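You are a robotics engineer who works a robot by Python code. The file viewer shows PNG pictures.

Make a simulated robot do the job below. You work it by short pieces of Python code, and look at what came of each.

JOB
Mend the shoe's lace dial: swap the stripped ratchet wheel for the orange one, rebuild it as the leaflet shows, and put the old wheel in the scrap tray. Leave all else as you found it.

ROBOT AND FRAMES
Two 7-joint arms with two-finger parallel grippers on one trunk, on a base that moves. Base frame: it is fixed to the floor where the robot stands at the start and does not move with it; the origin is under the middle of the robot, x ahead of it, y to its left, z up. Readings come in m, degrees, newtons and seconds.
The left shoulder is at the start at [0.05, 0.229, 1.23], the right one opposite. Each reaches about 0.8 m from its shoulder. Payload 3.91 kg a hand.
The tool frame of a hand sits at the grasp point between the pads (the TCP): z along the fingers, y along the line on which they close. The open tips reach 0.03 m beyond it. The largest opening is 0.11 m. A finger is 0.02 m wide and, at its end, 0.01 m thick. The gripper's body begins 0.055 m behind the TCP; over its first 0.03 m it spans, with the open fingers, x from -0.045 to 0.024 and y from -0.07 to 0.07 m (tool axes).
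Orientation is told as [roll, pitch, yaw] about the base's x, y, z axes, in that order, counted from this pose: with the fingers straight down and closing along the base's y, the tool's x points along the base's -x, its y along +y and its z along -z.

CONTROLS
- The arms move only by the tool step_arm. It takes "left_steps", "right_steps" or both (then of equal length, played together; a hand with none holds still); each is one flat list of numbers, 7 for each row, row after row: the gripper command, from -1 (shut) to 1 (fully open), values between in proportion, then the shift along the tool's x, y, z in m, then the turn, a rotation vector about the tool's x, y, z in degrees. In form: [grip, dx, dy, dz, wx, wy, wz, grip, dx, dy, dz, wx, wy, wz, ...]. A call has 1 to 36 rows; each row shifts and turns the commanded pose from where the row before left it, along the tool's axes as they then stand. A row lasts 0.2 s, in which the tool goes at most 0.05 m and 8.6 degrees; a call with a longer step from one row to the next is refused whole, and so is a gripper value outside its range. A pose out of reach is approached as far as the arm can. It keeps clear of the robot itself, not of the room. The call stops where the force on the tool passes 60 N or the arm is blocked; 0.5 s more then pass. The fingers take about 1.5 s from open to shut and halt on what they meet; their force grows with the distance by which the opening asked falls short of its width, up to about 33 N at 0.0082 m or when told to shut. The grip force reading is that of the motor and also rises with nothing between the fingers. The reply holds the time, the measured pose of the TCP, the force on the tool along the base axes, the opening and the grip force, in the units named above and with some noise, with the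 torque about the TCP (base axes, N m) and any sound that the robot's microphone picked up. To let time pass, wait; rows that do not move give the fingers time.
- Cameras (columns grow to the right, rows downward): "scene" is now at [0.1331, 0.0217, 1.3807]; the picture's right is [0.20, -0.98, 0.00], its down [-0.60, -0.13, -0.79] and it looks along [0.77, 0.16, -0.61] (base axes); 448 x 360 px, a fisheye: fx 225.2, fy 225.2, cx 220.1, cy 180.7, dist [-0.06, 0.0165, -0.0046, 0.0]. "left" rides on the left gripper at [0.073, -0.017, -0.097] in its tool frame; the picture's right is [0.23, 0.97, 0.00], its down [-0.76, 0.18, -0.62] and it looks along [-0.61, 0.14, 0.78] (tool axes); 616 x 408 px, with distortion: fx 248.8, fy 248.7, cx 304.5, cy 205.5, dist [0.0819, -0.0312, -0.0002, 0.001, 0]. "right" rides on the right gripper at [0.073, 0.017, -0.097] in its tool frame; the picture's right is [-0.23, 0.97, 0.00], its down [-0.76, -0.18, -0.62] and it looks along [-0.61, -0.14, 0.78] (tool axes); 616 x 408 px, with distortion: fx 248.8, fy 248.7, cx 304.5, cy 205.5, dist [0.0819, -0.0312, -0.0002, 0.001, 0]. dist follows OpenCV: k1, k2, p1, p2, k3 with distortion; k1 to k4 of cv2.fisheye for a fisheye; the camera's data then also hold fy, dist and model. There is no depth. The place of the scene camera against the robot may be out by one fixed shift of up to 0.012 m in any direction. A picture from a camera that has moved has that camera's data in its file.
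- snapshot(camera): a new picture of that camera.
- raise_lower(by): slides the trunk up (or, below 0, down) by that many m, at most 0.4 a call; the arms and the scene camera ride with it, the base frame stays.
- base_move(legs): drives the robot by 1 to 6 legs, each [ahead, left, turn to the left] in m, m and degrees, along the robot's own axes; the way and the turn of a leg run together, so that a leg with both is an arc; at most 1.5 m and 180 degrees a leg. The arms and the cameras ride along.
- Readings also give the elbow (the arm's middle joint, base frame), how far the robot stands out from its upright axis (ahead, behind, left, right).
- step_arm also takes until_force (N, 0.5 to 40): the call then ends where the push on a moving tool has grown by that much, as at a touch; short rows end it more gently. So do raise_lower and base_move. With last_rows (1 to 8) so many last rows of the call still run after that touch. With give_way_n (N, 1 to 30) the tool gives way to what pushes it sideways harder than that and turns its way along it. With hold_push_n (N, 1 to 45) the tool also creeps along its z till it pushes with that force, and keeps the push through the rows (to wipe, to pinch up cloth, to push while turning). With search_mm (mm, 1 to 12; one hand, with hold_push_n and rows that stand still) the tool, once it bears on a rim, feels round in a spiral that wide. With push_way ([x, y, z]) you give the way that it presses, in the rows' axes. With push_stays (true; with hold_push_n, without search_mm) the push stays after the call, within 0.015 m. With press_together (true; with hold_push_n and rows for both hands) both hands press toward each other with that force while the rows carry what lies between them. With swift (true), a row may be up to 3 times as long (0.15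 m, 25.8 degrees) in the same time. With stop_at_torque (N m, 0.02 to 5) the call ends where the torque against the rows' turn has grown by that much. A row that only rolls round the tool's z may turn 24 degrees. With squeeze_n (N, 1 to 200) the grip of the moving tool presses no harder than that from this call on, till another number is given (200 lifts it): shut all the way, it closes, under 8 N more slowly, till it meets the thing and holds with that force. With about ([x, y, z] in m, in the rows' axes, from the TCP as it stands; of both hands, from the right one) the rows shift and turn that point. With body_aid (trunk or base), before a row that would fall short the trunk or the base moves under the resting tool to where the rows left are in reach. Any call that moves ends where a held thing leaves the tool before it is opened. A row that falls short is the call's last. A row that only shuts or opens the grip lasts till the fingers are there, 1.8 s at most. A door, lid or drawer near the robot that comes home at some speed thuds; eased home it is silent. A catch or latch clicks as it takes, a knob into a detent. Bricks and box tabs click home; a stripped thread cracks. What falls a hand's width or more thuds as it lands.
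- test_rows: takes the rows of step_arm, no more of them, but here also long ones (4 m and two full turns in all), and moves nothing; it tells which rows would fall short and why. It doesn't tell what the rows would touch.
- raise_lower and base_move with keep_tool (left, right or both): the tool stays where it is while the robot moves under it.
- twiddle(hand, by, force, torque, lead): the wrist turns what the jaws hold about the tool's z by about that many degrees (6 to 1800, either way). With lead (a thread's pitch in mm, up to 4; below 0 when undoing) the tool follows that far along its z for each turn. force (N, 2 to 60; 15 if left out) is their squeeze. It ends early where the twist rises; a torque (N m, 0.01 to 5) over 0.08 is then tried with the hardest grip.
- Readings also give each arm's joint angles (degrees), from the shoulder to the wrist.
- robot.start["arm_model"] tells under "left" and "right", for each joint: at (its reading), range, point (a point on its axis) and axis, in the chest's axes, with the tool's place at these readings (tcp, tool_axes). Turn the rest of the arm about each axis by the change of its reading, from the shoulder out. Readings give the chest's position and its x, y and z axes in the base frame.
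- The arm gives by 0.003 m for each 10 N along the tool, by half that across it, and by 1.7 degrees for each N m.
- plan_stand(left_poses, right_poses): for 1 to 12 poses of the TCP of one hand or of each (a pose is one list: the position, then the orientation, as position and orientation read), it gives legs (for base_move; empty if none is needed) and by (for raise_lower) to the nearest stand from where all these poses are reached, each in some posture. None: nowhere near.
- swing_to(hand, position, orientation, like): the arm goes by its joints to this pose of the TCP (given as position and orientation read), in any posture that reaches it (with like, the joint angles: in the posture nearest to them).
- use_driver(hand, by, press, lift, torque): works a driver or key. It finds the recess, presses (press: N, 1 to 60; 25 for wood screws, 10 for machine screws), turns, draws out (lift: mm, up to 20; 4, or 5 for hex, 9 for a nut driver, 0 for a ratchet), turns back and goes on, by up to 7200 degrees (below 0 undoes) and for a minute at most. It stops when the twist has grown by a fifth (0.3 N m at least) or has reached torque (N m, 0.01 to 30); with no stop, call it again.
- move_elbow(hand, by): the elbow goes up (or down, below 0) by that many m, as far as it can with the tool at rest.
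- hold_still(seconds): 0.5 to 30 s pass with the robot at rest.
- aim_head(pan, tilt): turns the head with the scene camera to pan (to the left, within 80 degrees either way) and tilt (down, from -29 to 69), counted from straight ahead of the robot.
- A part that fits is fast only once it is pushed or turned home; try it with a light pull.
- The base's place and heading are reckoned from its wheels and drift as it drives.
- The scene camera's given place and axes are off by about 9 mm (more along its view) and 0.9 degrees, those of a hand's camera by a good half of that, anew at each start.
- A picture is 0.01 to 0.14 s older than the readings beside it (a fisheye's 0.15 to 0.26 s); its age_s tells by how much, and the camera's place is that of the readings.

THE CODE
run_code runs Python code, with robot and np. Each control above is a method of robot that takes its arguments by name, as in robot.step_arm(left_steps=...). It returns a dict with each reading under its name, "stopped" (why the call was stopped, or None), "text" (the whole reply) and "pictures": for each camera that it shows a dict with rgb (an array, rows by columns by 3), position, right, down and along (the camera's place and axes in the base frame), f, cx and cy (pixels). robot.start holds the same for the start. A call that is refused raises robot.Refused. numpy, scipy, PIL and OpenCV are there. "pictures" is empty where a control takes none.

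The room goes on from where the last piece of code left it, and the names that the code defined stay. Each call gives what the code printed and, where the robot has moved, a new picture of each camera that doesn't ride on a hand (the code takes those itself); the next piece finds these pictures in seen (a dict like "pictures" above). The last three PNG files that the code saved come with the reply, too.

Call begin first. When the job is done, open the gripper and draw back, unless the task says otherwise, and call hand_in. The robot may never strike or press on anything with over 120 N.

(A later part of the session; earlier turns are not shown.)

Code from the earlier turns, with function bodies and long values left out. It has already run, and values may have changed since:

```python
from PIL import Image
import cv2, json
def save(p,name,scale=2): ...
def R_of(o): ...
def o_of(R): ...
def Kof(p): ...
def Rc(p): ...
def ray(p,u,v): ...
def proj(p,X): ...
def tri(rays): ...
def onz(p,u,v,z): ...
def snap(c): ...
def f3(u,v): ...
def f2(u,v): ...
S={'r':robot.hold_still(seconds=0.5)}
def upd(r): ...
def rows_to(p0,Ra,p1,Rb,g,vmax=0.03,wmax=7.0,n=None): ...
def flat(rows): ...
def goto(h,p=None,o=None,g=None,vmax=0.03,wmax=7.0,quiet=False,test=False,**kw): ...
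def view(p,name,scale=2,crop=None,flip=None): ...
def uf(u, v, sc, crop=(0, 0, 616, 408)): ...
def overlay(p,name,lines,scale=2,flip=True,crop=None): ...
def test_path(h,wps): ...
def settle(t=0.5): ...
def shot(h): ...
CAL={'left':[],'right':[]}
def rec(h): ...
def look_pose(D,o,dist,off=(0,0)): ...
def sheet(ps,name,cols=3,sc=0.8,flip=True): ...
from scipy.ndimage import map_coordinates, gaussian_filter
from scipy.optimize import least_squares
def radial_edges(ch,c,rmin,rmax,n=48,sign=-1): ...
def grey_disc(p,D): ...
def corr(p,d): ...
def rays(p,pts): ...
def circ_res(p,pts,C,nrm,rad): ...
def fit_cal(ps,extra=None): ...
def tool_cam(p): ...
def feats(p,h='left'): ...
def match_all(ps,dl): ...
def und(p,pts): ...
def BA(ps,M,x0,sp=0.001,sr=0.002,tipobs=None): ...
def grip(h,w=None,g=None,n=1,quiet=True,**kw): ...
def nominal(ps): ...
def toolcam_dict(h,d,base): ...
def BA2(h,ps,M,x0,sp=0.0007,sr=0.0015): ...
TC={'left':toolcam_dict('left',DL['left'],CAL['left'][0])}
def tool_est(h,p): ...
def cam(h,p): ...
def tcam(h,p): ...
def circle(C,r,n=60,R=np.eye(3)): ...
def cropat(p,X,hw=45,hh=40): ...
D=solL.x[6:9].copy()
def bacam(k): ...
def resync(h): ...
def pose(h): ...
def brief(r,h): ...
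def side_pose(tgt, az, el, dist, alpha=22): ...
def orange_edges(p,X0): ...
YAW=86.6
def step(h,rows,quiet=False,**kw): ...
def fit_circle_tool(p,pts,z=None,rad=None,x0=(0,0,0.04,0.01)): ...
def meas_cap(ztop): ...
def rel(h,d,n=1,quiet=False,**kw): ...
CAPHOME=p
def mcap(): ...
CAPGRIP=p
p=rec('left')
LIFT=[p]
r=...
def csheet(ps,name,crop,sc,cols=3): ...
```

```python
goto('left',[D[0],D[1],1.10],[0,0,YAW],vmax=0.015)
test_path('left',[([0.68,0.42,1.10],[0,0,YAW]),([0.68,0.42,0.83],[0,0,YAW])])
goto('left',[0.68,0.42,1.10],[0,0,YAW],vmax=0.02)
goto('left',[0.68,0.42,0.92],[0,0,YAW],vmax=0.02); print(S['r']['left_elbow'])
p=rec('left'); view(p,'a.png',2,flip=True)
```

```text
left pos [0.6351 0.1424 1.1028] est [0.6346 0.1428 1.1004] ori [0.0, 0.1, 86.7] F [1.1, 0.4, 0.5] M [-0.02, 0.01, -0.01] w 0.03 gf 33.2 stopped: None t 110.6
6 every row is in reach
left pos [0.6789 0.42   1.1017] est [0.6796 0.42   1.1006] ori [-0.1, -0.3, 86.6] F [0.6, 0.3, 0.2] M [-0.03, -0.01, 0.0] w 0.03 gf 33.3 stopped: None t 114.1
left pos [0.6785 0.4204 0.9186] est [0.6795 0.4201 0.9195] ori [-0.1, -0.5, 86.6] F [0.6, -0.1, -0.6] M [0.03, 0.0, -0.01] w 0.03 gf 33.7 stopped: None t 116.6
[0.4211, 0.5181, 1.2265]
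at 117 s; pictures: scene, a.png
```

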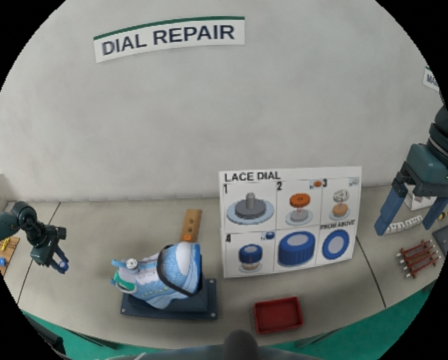

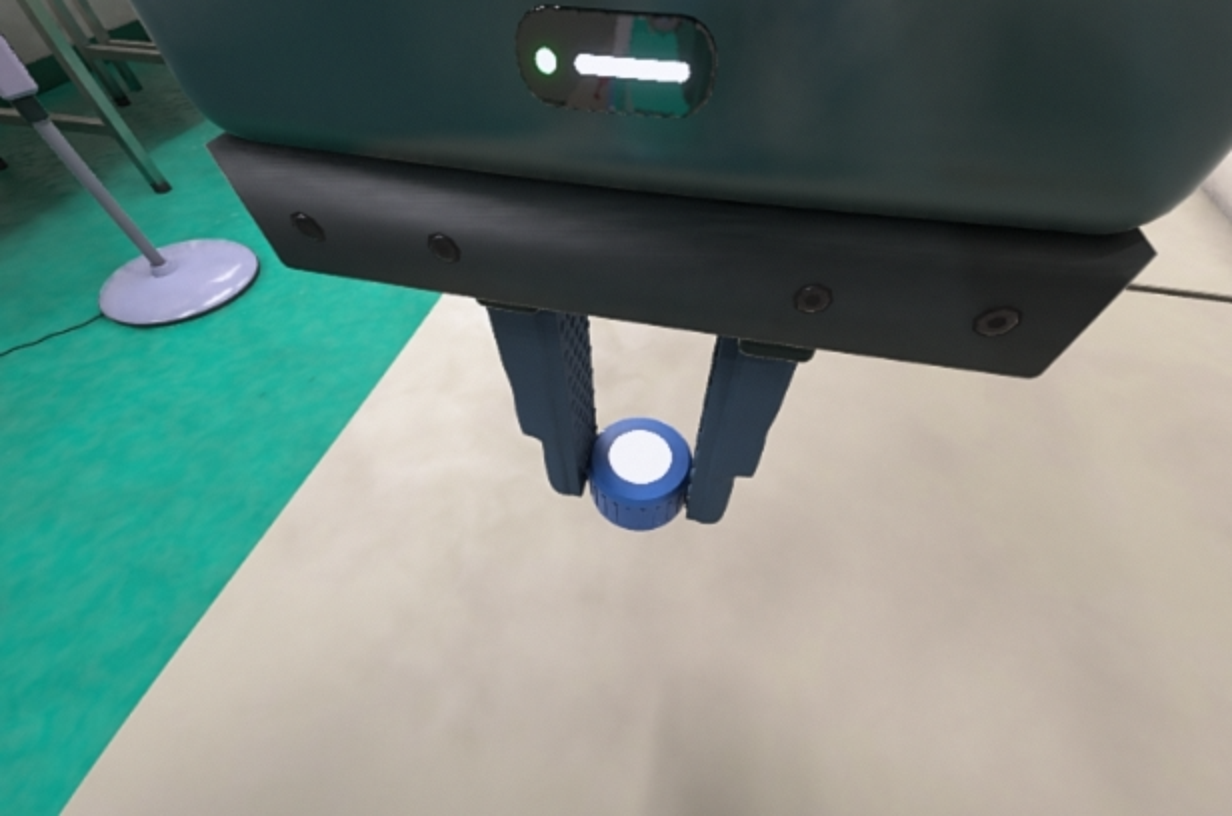

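```python
goto('left',[0.68,0.42,0.856],[0,0,YAW],vmax=0.01,until_force=4)
r=rel('left',[0,0,0.030],n=30,until_force=2.5)
r=settle(1); brief(r,'left')
p=rec('left'); view(p,'a.png',7,crop=(220,90,390,230),flip=True); b=mcap()
```

```text
left pos [0.6808 0.4201 0.8558] est [0.6802 0.42   0.8559] ori [0.0, -0.4, 86.5] F [0.0, -0.7, 0.4] M [0.0, -0.01, -0.01] w 0.03 gf 33.5 stopped: None t 120.0
left pos [0.6809 0.4207 0.8325] est [0.6809 0.4207 0.8325] ori [0.0, -0.4, 86.5] F [-0.2, 0.1, 0.7] M [0.0, 0.0, 0.03] w 0.03 gf 33.0 stopped: stopped in row 27 (left hand): the force on the tool changed by as much as was asked; the commanded pose now lies on the row's line, as far along as the tool got t 125.9
    ["stopped in row 27 (left hand): the force on the tool changed by as much as was asked; the commanded pose now lies on the row's line, as far along as the tool got"]
left pos [0.681  0.4207 0.8325] est [0.6809 0.4207 0.8325] ori [0.0, -0.4, 86.5] F [-0.3, 1.5, -0.3] M [0.02, 0.01, 0.0] w 0.03 gf 32.9 stopped: None t 126.9
Traceback (most recent call last):
  File "code40", line 5, in <module>
    p=rec('left'); view(p,'a.png',7,crop=(220,90,390,230),flip=True); b=mcap()
                                                                        ~~~~^^
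  File "code35", line 4, in mcap
    pts=grey_disc(tcam('left',p),[0,0,0.016]); b,_=fit_circle_tool(p,pts,rad=0.00903)
  File "code22", line 18, in grey_disc
    best=min([i for i in range(1,n) if 60<st[i,4]<1500],key=lambda i:np.linalg.norm(cen[i]-c))
ValueError: min() iterable argument is empty
at 127 s; pictures: scene, a.png
```

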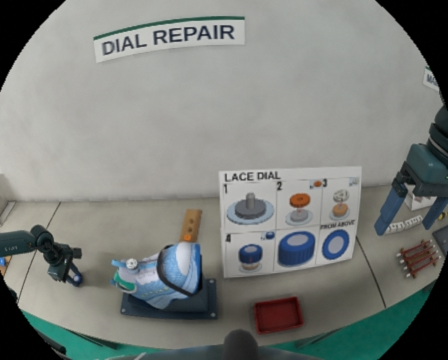

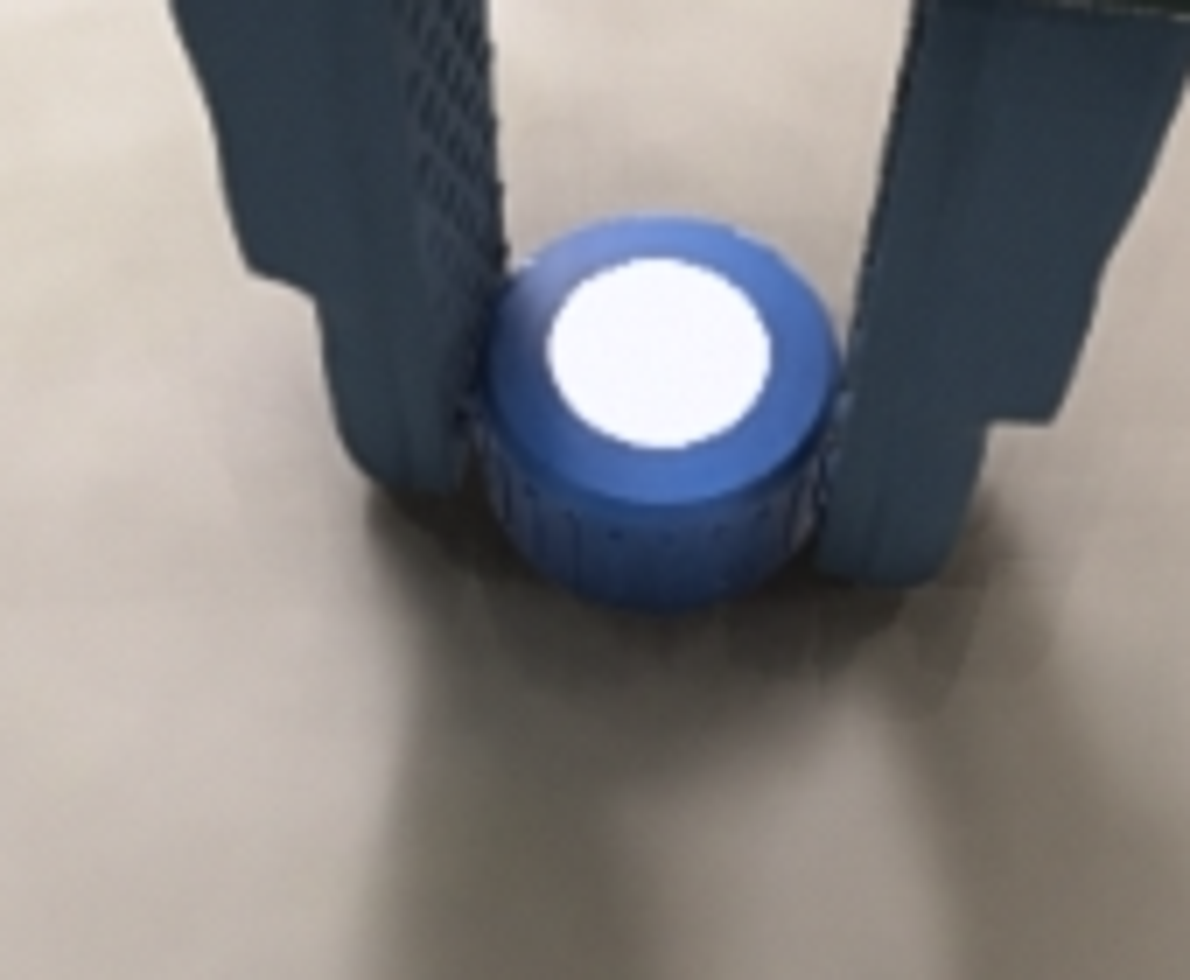

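```python
grip('left',0.046,quiet=False)
p=rec('left'); CAPPARK=p; CAPPARK_POSE=pose('left'); view(p,'a.png',5,crop=(220,90,390,230),flip=True)
rel('left',[0,0,-0.04],n=4)
goto('left',[0.68,0.42,1.09],[0,0,YAW])
goto('left',[D[0],D[1],1.09],[0,0,YAW])
goto('left',[D[0],D[1],1.045],[0,0,YAW],vmax=0.01)
p=rec('left'); ST=[p]; view(p,'b.png',12,crop=(255,105,345,195),flip=True)
```

```text
left pos [0.681  0.4207 0.8325] est [0.6809 0.4207 0.8325] ori [0.0, -0.4, 86.5] F [-0.1, 0.3, -0.4] M [-0.02, 0.02, -0.09] w 0.0459 gf 0.0 stopped: None t 127.9
left pos [0.6802 0.4199 0.8724] est [0.6805 0.4203 0.8724] ori [-0.1, -0.4, 86.5] F [-0.2, -0.1, 0.7] M [0.04, -0.02, 0.04] w 0.0459 gf 0.0 stopped: None t 129.6
left pos [0.6801 0.4208 1.0894] est [0.68   0.4203 1.0897] ori [0.0, -0.4, 86.5] F [-0.1, 0.1, 0.0] M [-0.01, 0.0, 0.02] w 0.0459 gf 0.0 stopped: None t 131.7
left pos [0.6343 0.1414 1.0909] est [0.6344 0.1422 1.0904] ori [-0.1, -0.1, 86.7] F [0.0, 0.7, 0.0] M [-0.04, 0.01, 0.0] w 0.0459 gf 0.1 stopped: None t 134.1
left pos [0.6344 0.1427 1.0442] est [0.6345 0.1428 1.0447] ori [0.1, -0.1, 86.5] F [0.0, 0.5, 0.3] M [0.02, -0.03, 0.02] w 0.0459 gf 0.0 stopped: None t 135.5
at 136 s; pictures: scene, a.png, b.png
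```

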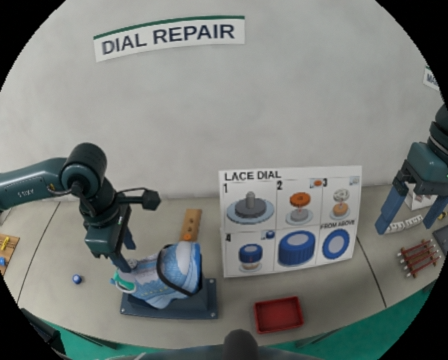

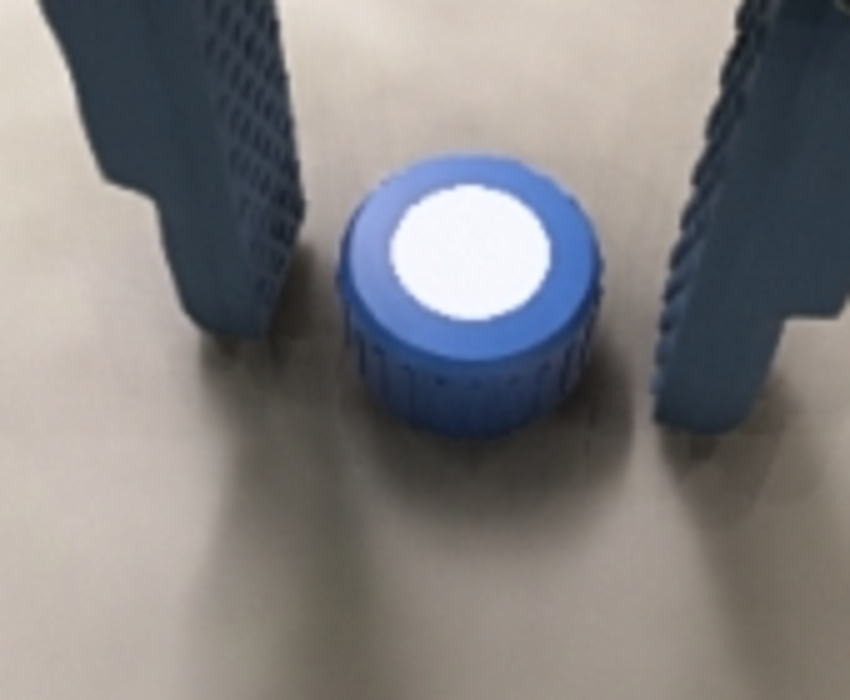

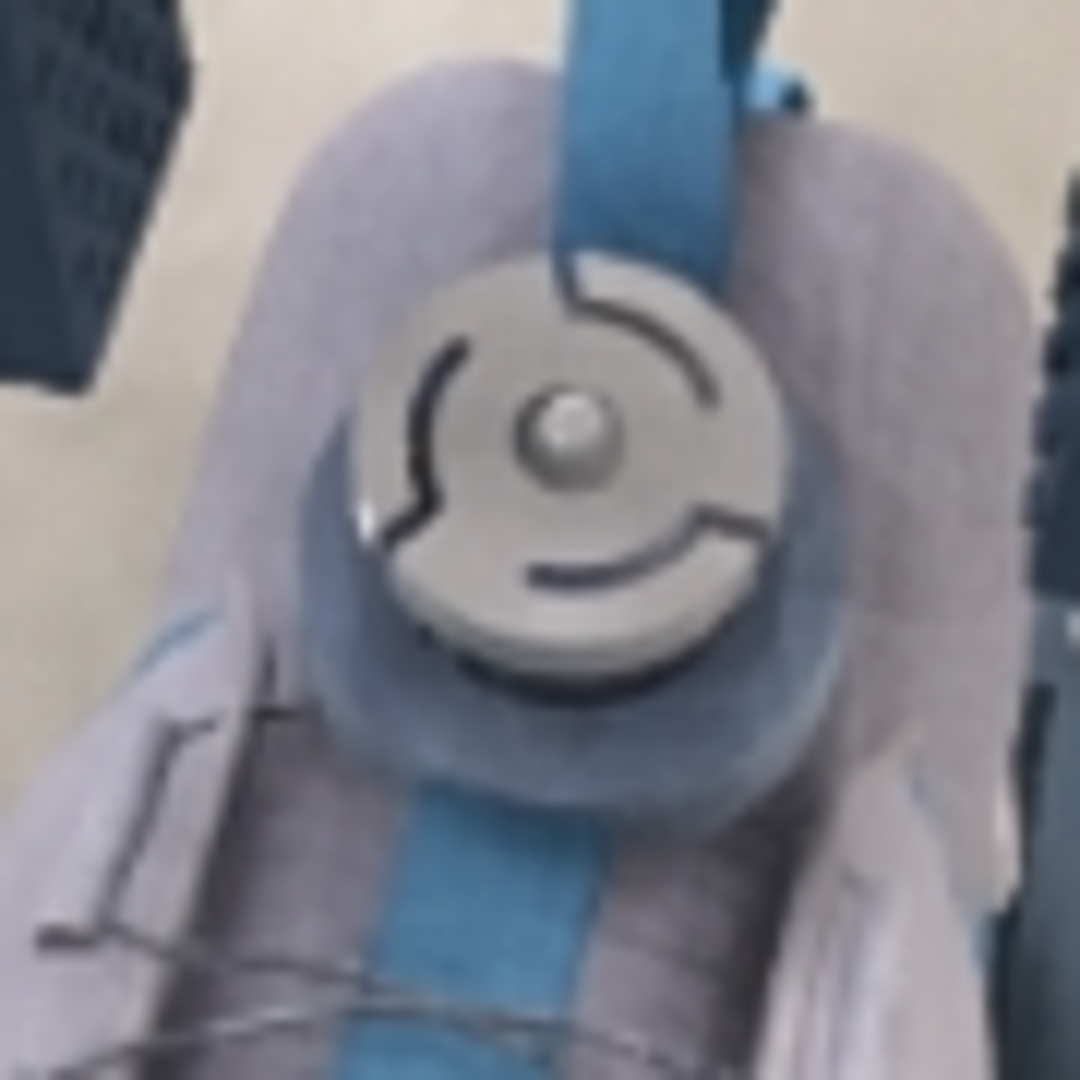

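```python
D1=np.array([0.6345,0.143,1.0])
def obl(pitch,yaw,dist,off=(0,0)):
    o=[0,pitch,yaw]; return look_pose(D1,o,dist,off),o
q,o=obl(-48,180,0.075,(-0.005,0))
print(q)
test_path('left',[([D[0],D[1],1.09],[0,0,YAW]),([D[0]+0.02,D[1],1.09],[0,0,150]),([D[0]+0.04,D[1],1.09],[0,-20,180]),(q,o)])
```

```text
[0.6936 0.143  1.0465]
7 every row is in reach
at 136 s; pictures: scene
```

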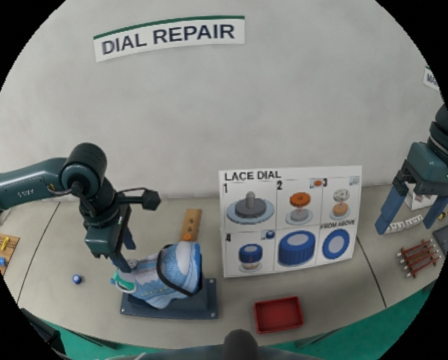

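```python
goto('left',[D[0],D[1],1.09],[0,0,YAW],quiet=True)
goto('left',[D[0]+0.02,D[1],1.09],[0,0,150],quiet=True)
goto('left',[D[0]+0.04,D[1],1.09],[0,-20,180],quiet=True)
goto('left',q,o,vmax=0.01,wmax=5)
p=rec('left'); ST.append(p); view(p,'a.png',2,flip=True)
qq=cam('left',p); crS=cropat(qq,D1-[0,0,0.005],36,30); view(p,'b.png',16,crop=crS,flip=True); print(crS)
```

```text
left pos [0.693  0.1427 1.0481] est [0.6935 0.1429 1.0468] ori [0.4, -48.2, 179.4] F [-0.6, 0.0, 0.1] M [-0.05, -0.01, -0.01] w 0.0459 gf 0.0 stopped: None t 142.7
(261, 105, 333, 165)
at 143 s; pictures: scene, a.png, b.png
```

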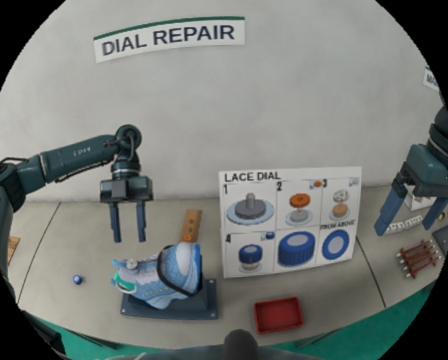

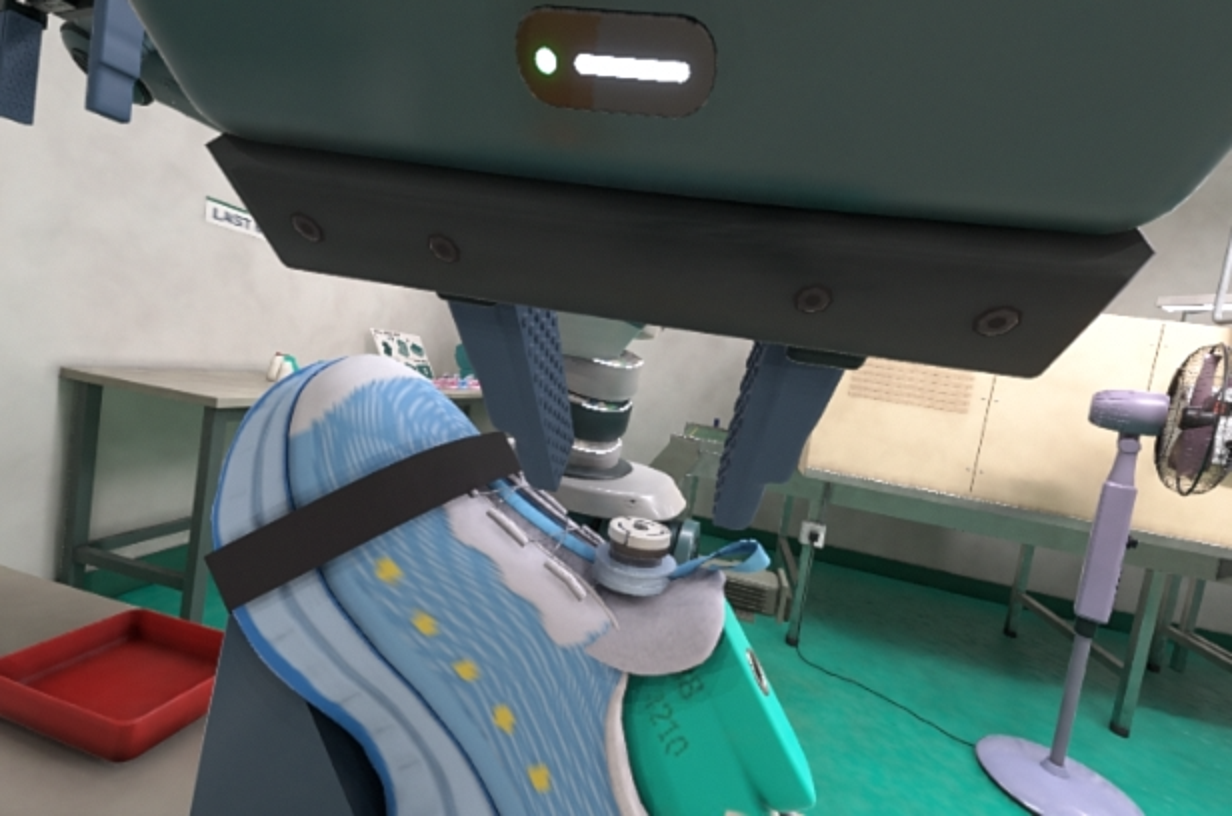

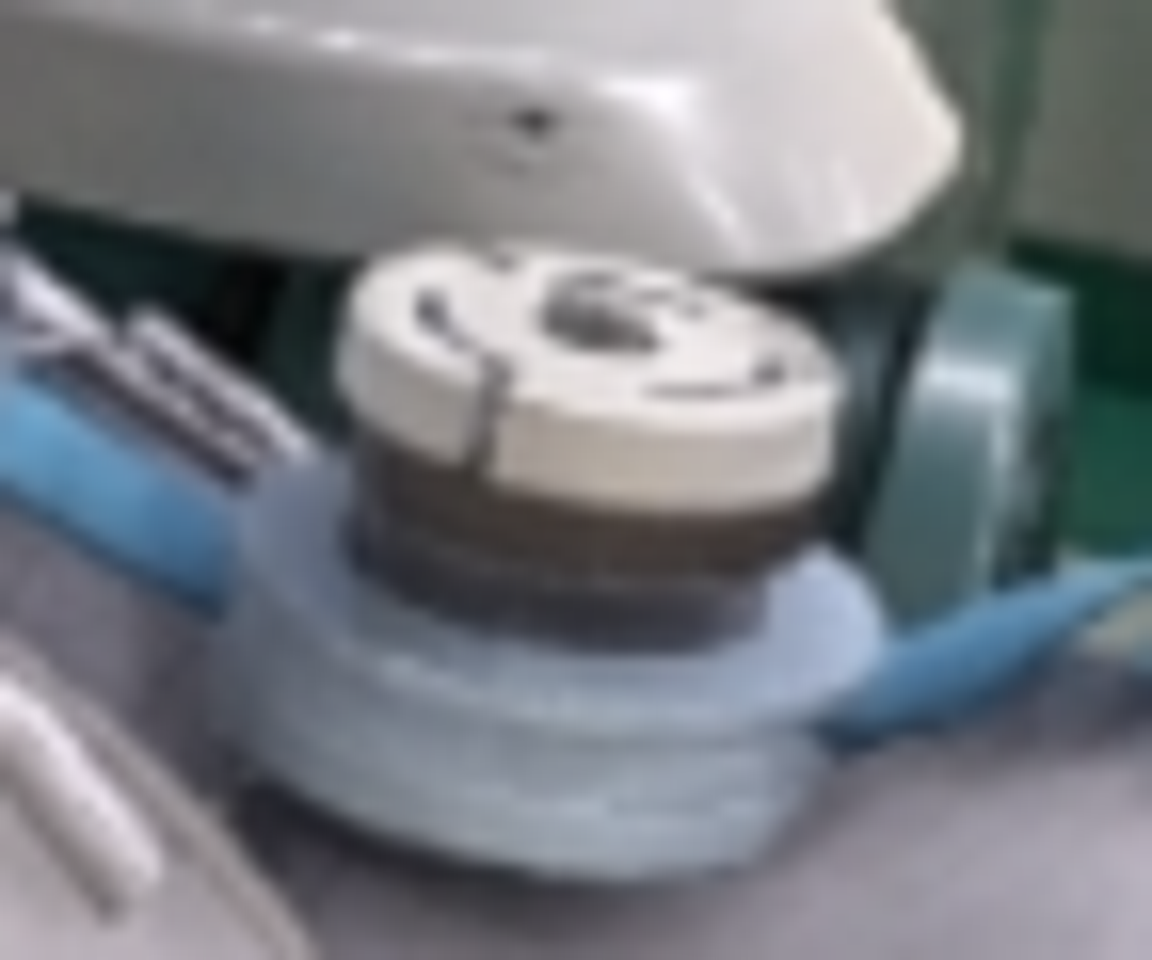

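```python
q0,q1=cam('left',ST[0]),cam('left',ST[1]); cr0=(255,105,345,195)
Xh,e=tri([ray(q0,*uf(570,440,12,cr0)),ray(q1,*uf(598,326,16,crS))]); print(Xh,e)
# per-view centre (removes pose noise): put centre on each ray at the triangulated depth
def onray(q,uv,X):
    o,d=ray(q,*uv); return o+d*((X-o)@d)
C1=onray(q1,uf(598,326,16,crS),Xh); C0=onray(q0,uf(570,440,12,cr0),Xh)
def stack(C): return [(circle(C,0.012),(255,0,0)),(circle(C,0.0033),(255,0,0)),(circle(C-[0,0,0.005],0.012),(0,255,0)),(circle(C-[0,0,0.009],0.0115),(255,255,0)),(circle(C-[0,0,0.0135],0.0105),(0,255,255)),(circle(C-[0,0,0.0135],0.0165),(255,0,255))]
overlay(q1,'a.png',stack(C1),scale=16,crop=crS)
overlay(q0,'b.png',stack(C0),scale=12,crop=cr0)
```

```text
[0.6347 0.1431 1.0017] [0.0005000038804418713, 0.0005000038804417488]
at 143 s; pictures: a.png, b.png
```

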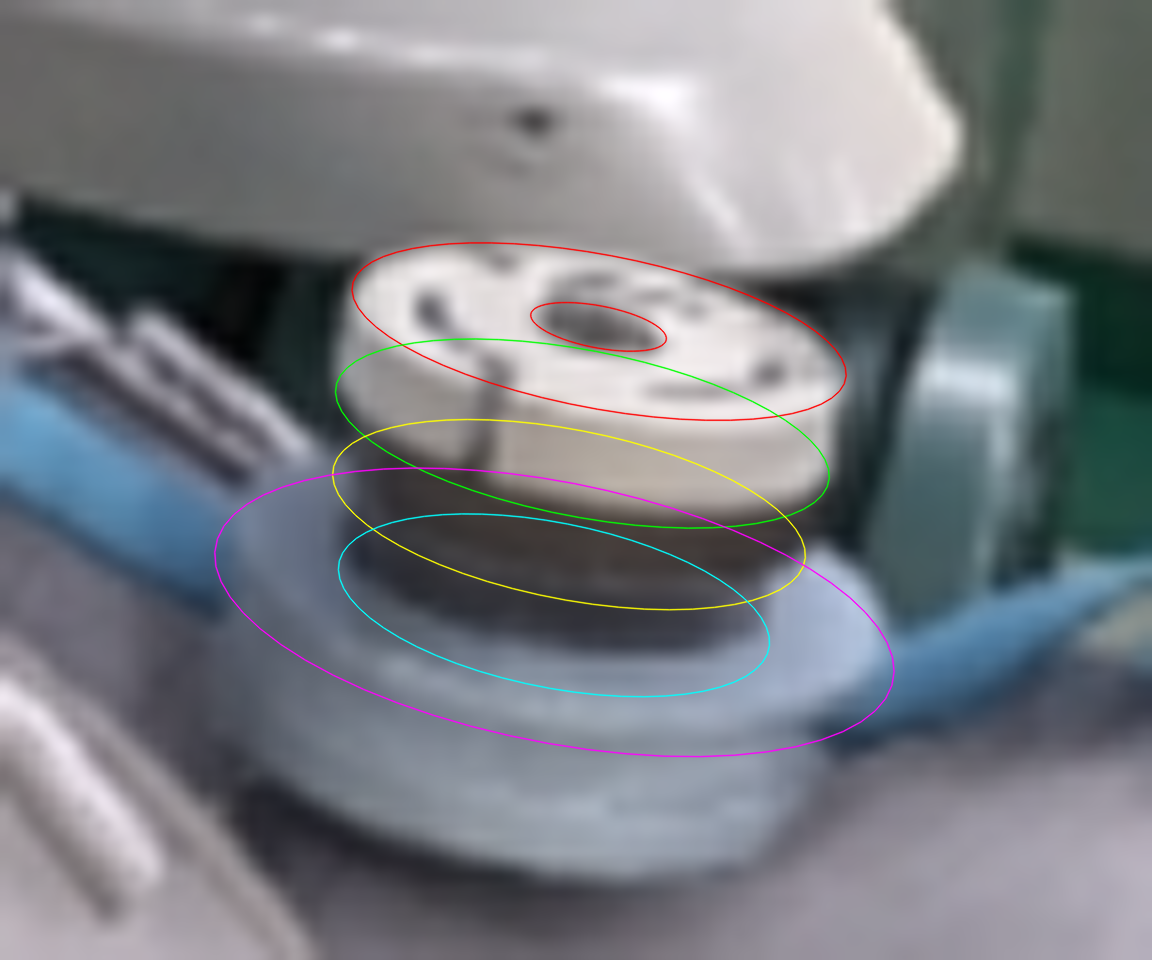

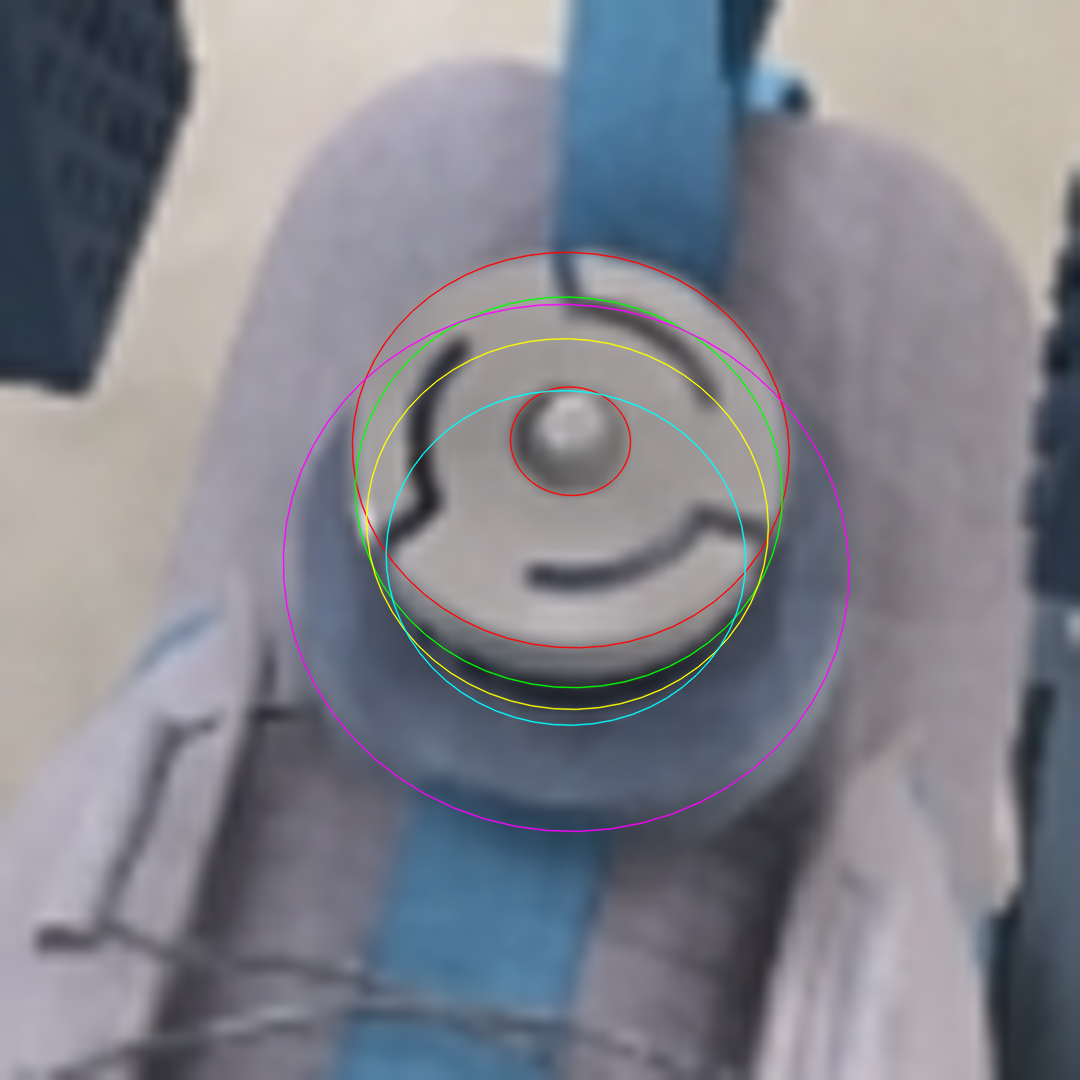

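```python
goto('left',[D[0]+0.04,D[1],1.09],[0,-20,180],quiet=True)
goto('left',[D[0]+0.02,D[1],1.09],[0,0,150],quiet=True)
goto('left',[D[0],D[1],1.09],[0,0,YAW],quiet=True)
EXTRA=[]
for dx,dy,z in [(0,0,1.075),(0.03,0,1.06),(-0.03,0,1.06),(0,0.03,1.06),(0,-0.015,1.06),(0,0,1.04)]:
    goto('left',[D[0]+dx,D[1]+dy,z],[0,0,YAW],quiet=True,vmax=0.015); EXTRA.append(rec('left'))
sift2=cv2.SIFT_create(nfeatures=4000,contrastThreshold=0.008,edgeThreshold=8)
def hand_mask(p):
    m=np.zeros((408,616),np.uint8); m[:232]=255
    q=TC['left']
    # body edge
    a,b=uf(355,335,2.5),uf(1300,472,2.5)
    for u in range(616):
        v=a[1]+(b[1]-a[1])*(u-a[0])/(b[0]-a[0]); m[int(v)-5:,u]=0
    w=p['w']
    for s in(1,-1):
        P=[[x,s*(w/2+y),z] for x in(-0.013,0.013) for y in(-0.003,0.02) for z in(0.033,-0.06)]
        cv2.fillConvexPoly(m,cv2.convexHull(np.round(proj(q,P)).astype(np.int32)),0)
    P=np.vstack([circle([0,0,z],0.018,20) for z in(0.014,0.037)])
    if p.get('holding'): cv2.fillConvexPoly(m,cv2.convexHull(np.round(proj(q,P)).astype(np.int32)),0)
    return m
def feats2(p):
    if 'F' not in p:
        g=cv2.cvtColor(np.asarray(p['rgb']).astype(np.uint8),cv2.COLOR_RGB2GRAY)
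        k,d=sift2.detectAndCompute(g,hand_mask(p)); 
        keep=[i for i,a in enumerate(k) if a.size<12]
        d=d[keep]; d=np.sqrt(d/(d.sum(1,keepdims=True)+1e-9)).astype(np.float32)
        p['F']=(np.array([k[i].pt for i in keep])-0.25,d)
    return p['F']
for p in LIFT+[CAPGRIP]: p['holding']=True
pts=grey_disc(tcam('left',CAPHOME),[0,0,0.016]); CAPHOME['disc']=pts
CAPGRIP['disc']=grey_disc(tcam('left',CAPGRIP),[0,0,0.016])
MV=[CAL['left'][k] for k in (3,4,5,6,7)]+[CAPHOME,CAPGRIP]+LIFT[::2]+[LIFT[-1],ST[0]]+EXTRA
MC=[cam('left',p) for p in MV]
print([len(feats2(p)[0]) for p in MV])
bf=cv2.BFMatcher()
par={}
def find(a):
    while par.setdefault(a,a)!=a: par[a]=par[par[a]]; a=par[a]
    return a
RY=[rays(MC[i],feats2(MV[i])[0]) for i in range(len(MV))]
for i in range(len(MV)):
    for j in range(i+1,len(MV)):
        Fi,Fj=feats2(MV[i]),feats2(MV[j])
        for a,b2 in bf.knnMatch(Fi[1],Fj[1],k=2):
            if a.distance>0.7*b2.distance: continue
            da,db=RY[i][1][a.queryIdx],RY[j][1][a.trainIdx]; t=RY[j][0]-RY[i][0]
            nrm=np.cross(da,db); 
            if np.linalg.norm(nrm)>0.02 and abs(t@nrm)/np.linalg.norm(nrm)>0.004: continue
            par[find((i,a.queryIdx))]=find((j,a.trainIdx))
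groups={}
for k in list(par): groups.setdefault(find(k),[]).append(k)
TR=[]
for g in groups.values():
    if len(g)<4 or len({a for a,_ in g})<len(g): continue
    rr=[(RY[a][0],RY[a][1][k]) for a,k in g]
    if min(r1[1]@r2[1] for r1 in rr for r2 in rr)>np.cos(np.radians(7)): continue
    X,e=tri(rr)
    if max(e)>0.003 or X[2]<0.785 or X[2]>1.06 or np.linalg.norm(X[:2]-D[:2])>0.4: continue
    if np.linalg.norm(X[:2]-D[:2])<0.017 and X[2]>0.99: continue
    TR.append((X,g))
print(len(TR), np.histogram([t[0][2] for t in TR],bins=[0.78,0.82,0.9,0.95,0.98,1.0,1.06])[0])
overlay(MC[-1],'a.png',[([t[0]],(255,0,0)) for t in TR],scale=2)
```

```text
[459, 524, 568, 575, 596, 471, 434, 418, 510, 426, 411, 442, 459, 466, 521, 489, 520, 466]
65 [13  3  0  1 20 28]
at 157 s; pictures: scene, a.png
```

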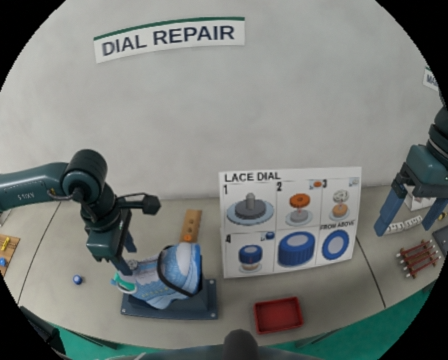

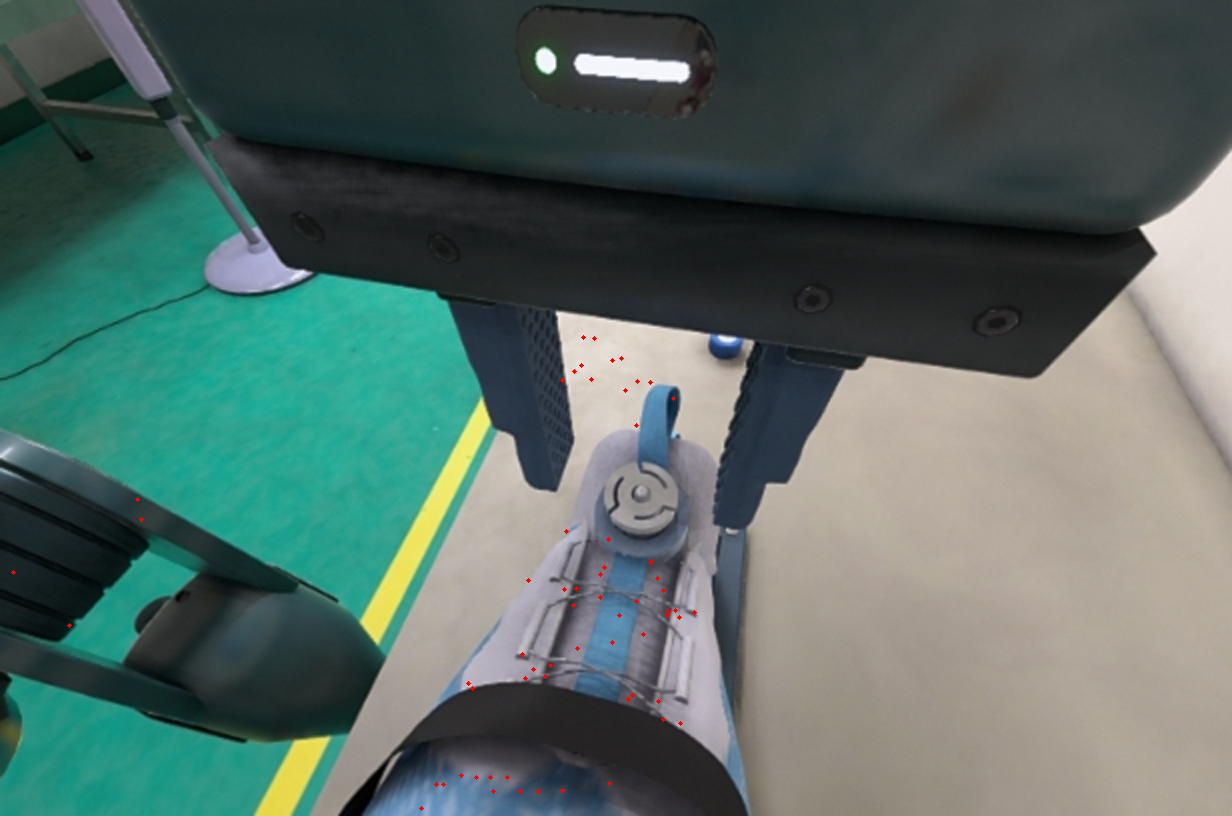

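```python
def grid(rmax,res=0.00025):
    a=np.arange(-rmax,rmax+res/2,res); X,Y=np.meshgrid(a,a); return X,Y
def gray(p):
    if 'g' not in p: p['g']=gaussian_filter(np.asarray(p['rgb']).astype(float)@[0.4,0.45,0.15],0.5)
    return p['g']
def rect(p,C,X,Y,ang=0):
    # C: tool frame centre; plane normal = tool z ; axes = tool axes turned by ang
    c,s_=np.cos(ang),np.sin(ang)
    P=np.c_[C[0]+c*X.ravel()-s_*Y.ravel(),C[1]+s_*X.ravel()+c*Y.ravel(),np.full(X.size,C[2])]
    uv=proj(TC['left'],P); return map_coordinates(gray(p),[uv[:,1],uv[:,0]],order=1).reshape(X.shape)
def intool(p,Xw):
    T,R=tool_est('left',p); return R.T@(np.array(Xw)-T)
def align(p,tmpl,X,Y,mask,C0,free_ang=True,ang0=0):
    t=tmpl[mask]; Xm,Ym=X[mask],Y[mask]
    def f(x):
        v=rect(p,x[:3],Xm,Ym,x[3]*10 if free_ang else ang0)
        A=np.c_[t,np.ones(len(t)),Xm*100,Ym*100]; 
        return (v-A@np.linalg.lstsq(A,v,rcond=None)[0])/v.std()
    s=least_squares(f,np.r_[C0,ang0/10],x_scale=0.001,diff_step=None,method='lm' )
    return s.x[:3],s.x[3]*10,np.sqrt(np.mean(s.fun**2))
X,Y=grid(0.014); RR=np.hypot(X,Y); mask=(RR<0.011)&(RR>0.0045)
DT=np.array([0.6346,0.1430,1.0017])
V=[ST[0]]+EXTRA
Cref=tool_est('left',ST[0])[1].T@(C0-tool_est('left',ST[0])[0])
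tm=rect(ST[0],Cref,X,Y)
out=[]
for p in V:
    C,a,e=align(p,tm,X,Y,mask,intool(p,C0)); T,R=tool_est('left',p)
    print(C*1000,np.degrees(a),e,(T+R@C)*1000); out.append((C,a))
tmD=np.mean([rect(p,C,X,Y,a) for p,(C,a) in zip(V,out)],0)
im=cv2.cvtColor(np.clip(tmD,0,255).astype(np.uint8),cv2.COLOR_GRAY2RGB); im=cv2.resize(im,None,fx=8,fy=8,interpolation=cv2.INTER_CUBIC)
c=im.shape[0]//2
for r_mm in(12,8.3,3.3): cv2.circle(im,(c,c),int(r_mm*32),(255,0,0),1)
Image.fromarray(im).save('a.png')
```

```text
[-0.0062  0.5273 42.7943] 0.0 0.0 [ 634.7572  142.6559 1001.4675]
[ 0.2401 -0.4012 72.3333] -0.02597077208191135 0.2887841126615357 [ 634.6047  142.8752 1002.8893]
[ 1.6919 30.3856 58.8834] -1.3976533593256504 0.6909509830985957 [ 634.2222  142.7965 1000.4452]
[ -1.9472 -29.3586  61.8962] -0.5884307881523261 0.6502895085388992 [634.8875 143.7737 997.5418]
[29.8801 -1.7701 57.0155] 0.06301770397379045 0.3251194656754568 [ 634.017   142.9675 1002.5824]
[-14.238    0.3738  55.4448] -0.1080872858795647 0.26972022206972085 [ 634.5904  141.4334 1003.1441]
[ 0.9399 -0.9526 36.9735] -0.20771394205211086 0.22746836217347383 [ 634.1123  141.7244 1002.3159]
at 157 s; pictures: a.png
```

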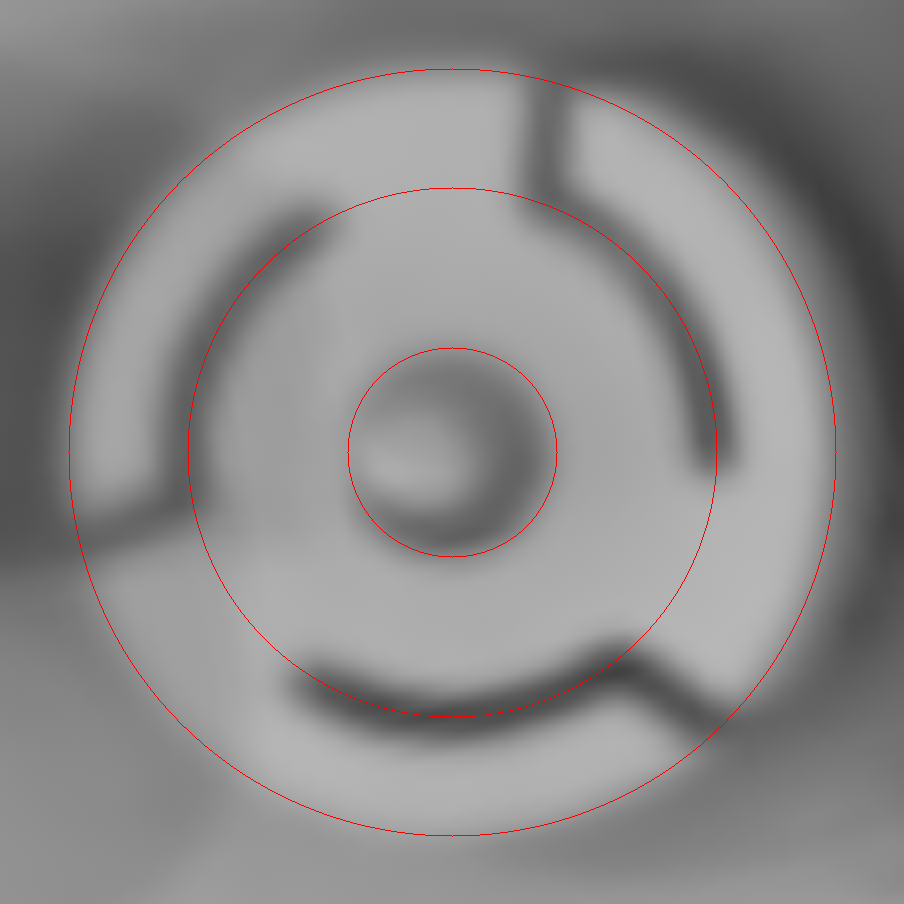

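```python
ZD=1.0019
def slide(C,z):
    o=TC['left']['position']; return o+(C-o)*(z-o[2])/(C[2]-o[2])
def meas_disc(zw=ZD,C0=None,show=None,ang0=0):
    p=rec('left'); zt=pose('left')[0][2]-zw
    C,a,e=align(p,tmD,X,Y,mask,np.array([0,0,zt]) if C0 is None else C0,ang0=ang0)
    Cz=slide(C,zt); Cm=slide(C,(zt+C[2])/2)
    print('template',C*1000,'ang %.1f e %.2f'%(np.degrees(a),e),'| by height',Cz*1000,'| read z',(tool_est('left',p)[0][2]-zw)*1000)
    if show: overlay(tcam('left',p),show,[(circle(Cm,0.012),(255,0,0)),(circle(Cm,0.0033),(255,0,0)),(circle([0,0,0.03],0.012),(0,255,0))],scale=9,crop=(235,115,365,215))
    return p,Cm
grip('left',0.036)
p,C=meas_disc()
goto('left',[0.6346,0.1430,1.034],[0,0,YAW],vmax=0.003,until_force=3)
p,C=meas_disc()
rel('left',[C[0],C[1],C[2]-0.0268],n=3,until_force=3)
p,C=meas_disc(show='a.png')
```

```text
template [ 0.6999 -0.8536 37.4432] ang -0.1 e 0.37 | by height [ 0.4479 -0.8152 37.9127] | read z 37.38226197810812
left pos [0.6349 0.1434 1.0349] est [0.6346 0.1431 1.0341] ori [0.0, 0.3, 86.6] F [1.1, 0.0, -0.6] M [0.02, -0.03, 0.03] w 0.0359 gf 0.0 stopped: None t 159.3
template [ 0.8486  0.1    32.5305] ang -0.1 e 0.52 | by height [ 1.0117  0.073  32.2365] | read z 33.06155315287751
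left pos [0.6328 0.1428 1.0289] est [0.6343 0.1422 1.0286] ori [-0.1, 0.3, 86.5] F [0.3, -0.2, -0.4] M [0.03, 0.0, -0.02] w 0.0359 gf 0.1 stopped: None t 160.7
template [ 0.2967  0.0701 27.4313] ang -0.0 e 0.41 | by height [ 0.7179  0.0011 26.7051] | read z 27.125622227336166
at 161 s; pictures: scene, a.png
```

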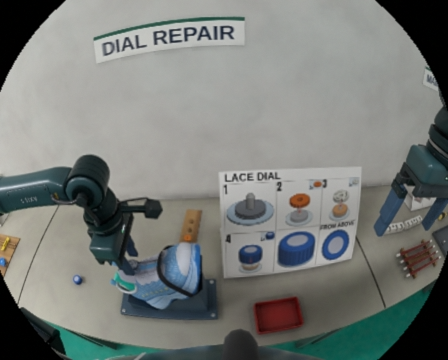

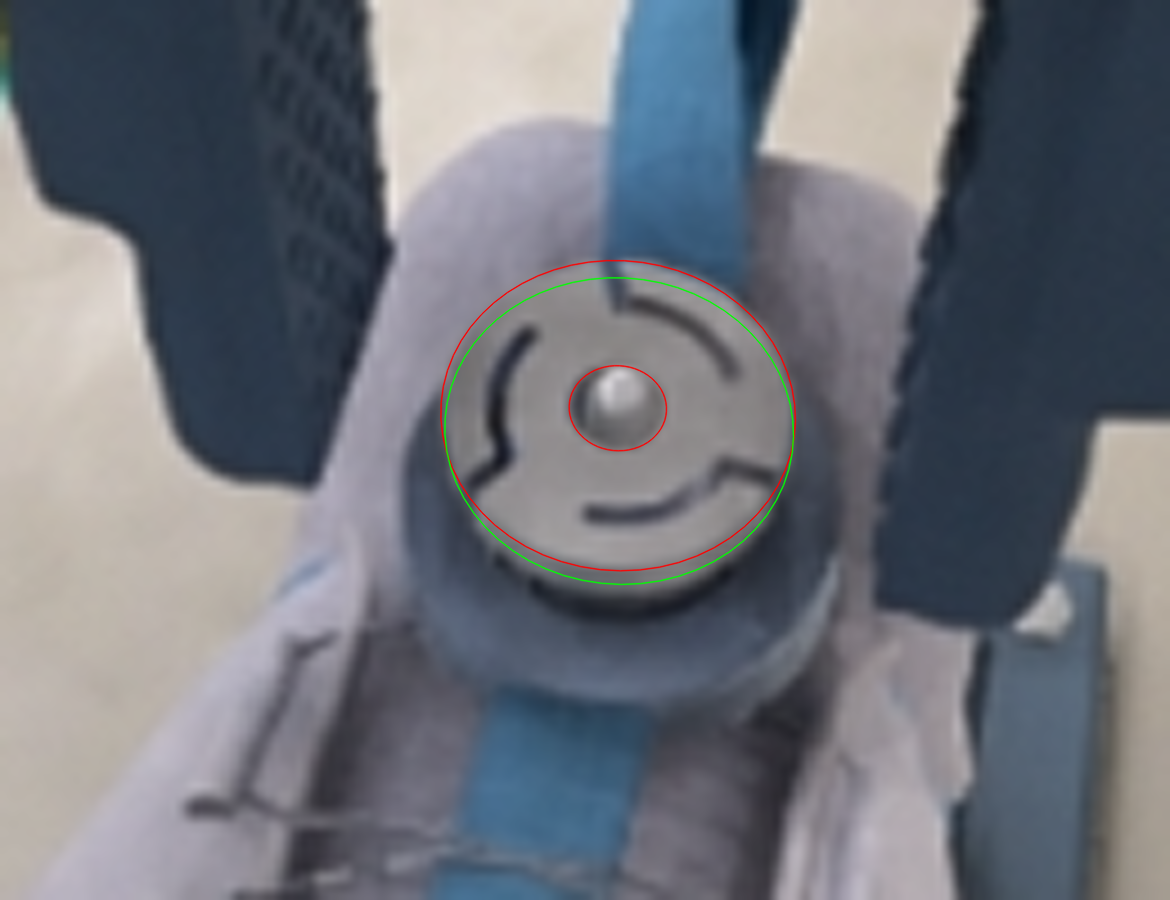

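```python
rel('left',[0.0003,0,0.0006],n=1)
p,C=meas_disc()
r=grip('left',g=-1,n=2,quiet=False,squeeze_n=14)
r=settle(1.0); brief(r,'left')
p,C=meas_disc(show='a.png'); DISCGRIP=p; DISCGRIP_C=C
```

```text
left pos [0.6348 0.1437 1.0284] est [0.6343 0.1422 1.0281] ori [-0.1, 0.3, 86.5] F [-0.6, 0.3, -0.6] M [0.01, -0.01, 0.0] w 0.0359 gf 0.0 stopped: None t 161.6
template [-0.3561  0.0904 26.0395] ang 0.2 e 0.45 | by height [-0.4292  0.1023 26.1632] | read z 25.892709742997067
left pos [0.6346 0.1435 1.0278] est [0.6343 0.1422 1.0281] ori [0.0, 0.4, 86.7] F [-0.3, 0.4, -0.6] M [-0.04, 0.0, 0.01] w 0.0224 gf 12.3 stopped: None t 163.5
left pos [0.6346 0.1435 1.0278] est [0.6343 0.1422 1.0281] ori [0.0, 0.4, 86.7] F [0.2, -0.7, 0.0] M [0.02, 0.01, -0.01] w 0.0224 gf 12.2 stopped: None t 164.5
template [-1.391   0.279  28.1178] ang 0.6 e 0.69 | by height [-0.2384  0.0913 26.1632] | read z 25.820082489273588
at 165 s; pictures: scene, a.png
```

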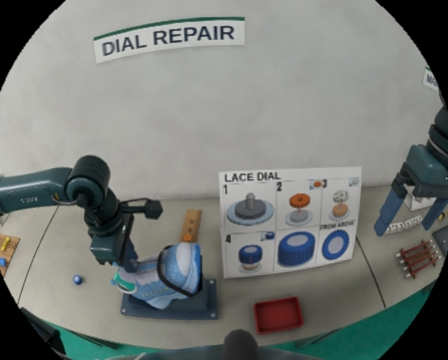

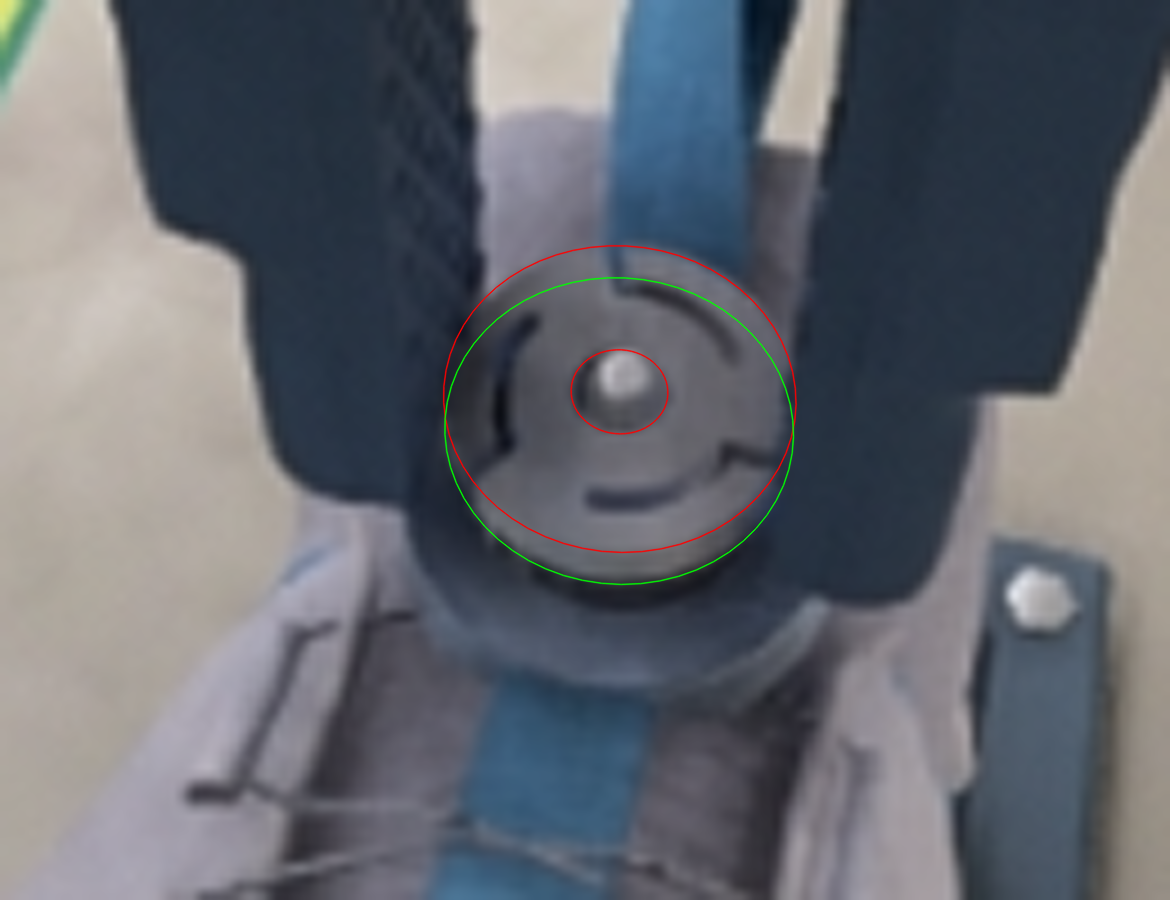

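```python
DL_=[DISCGRIP]
for dz in [0.003,0.003,0.003]:
    r=rel('left',[0,0,-dz],n=2,until_force=5); DL_.append(rec('left'))
    if r['stopped']: break
csheet(DL_,'a.png',(260,115,340,195),8,cols=2)
```

```text
left pos [0.6348 0.1417 1.0304] est [0.6344 0.1421 1.031 ] ori [0.0, 0.3, 86.7] F [-0.7, -0.5, 0.2] M [0.0, 0.0, -0.01] w 0.0224 gf 12.3 stopped: None t 165.7
left pos [0.634  0.1422 1.0325] est [0.6343 0.1421 1.0338] ori [0.0, 0.3, 86.6] F [0.1, 0.4, -0.2] M [0.01, -0.01, 0.0] w 0.0224 gf 12.3 stopped: None t 166.9
left pos [0.6344 0.1416 1.0376] est [0.6343 0.1421 1.0369] ori [-0.1, 0.3, 86.6] F [0.1, 0.0, 0.2] M [0.0, 0.04, 0.03] w 0.0224 gf 12.2 stopped: None t 168.2
at 169 s; pictures: scene, a.png
```

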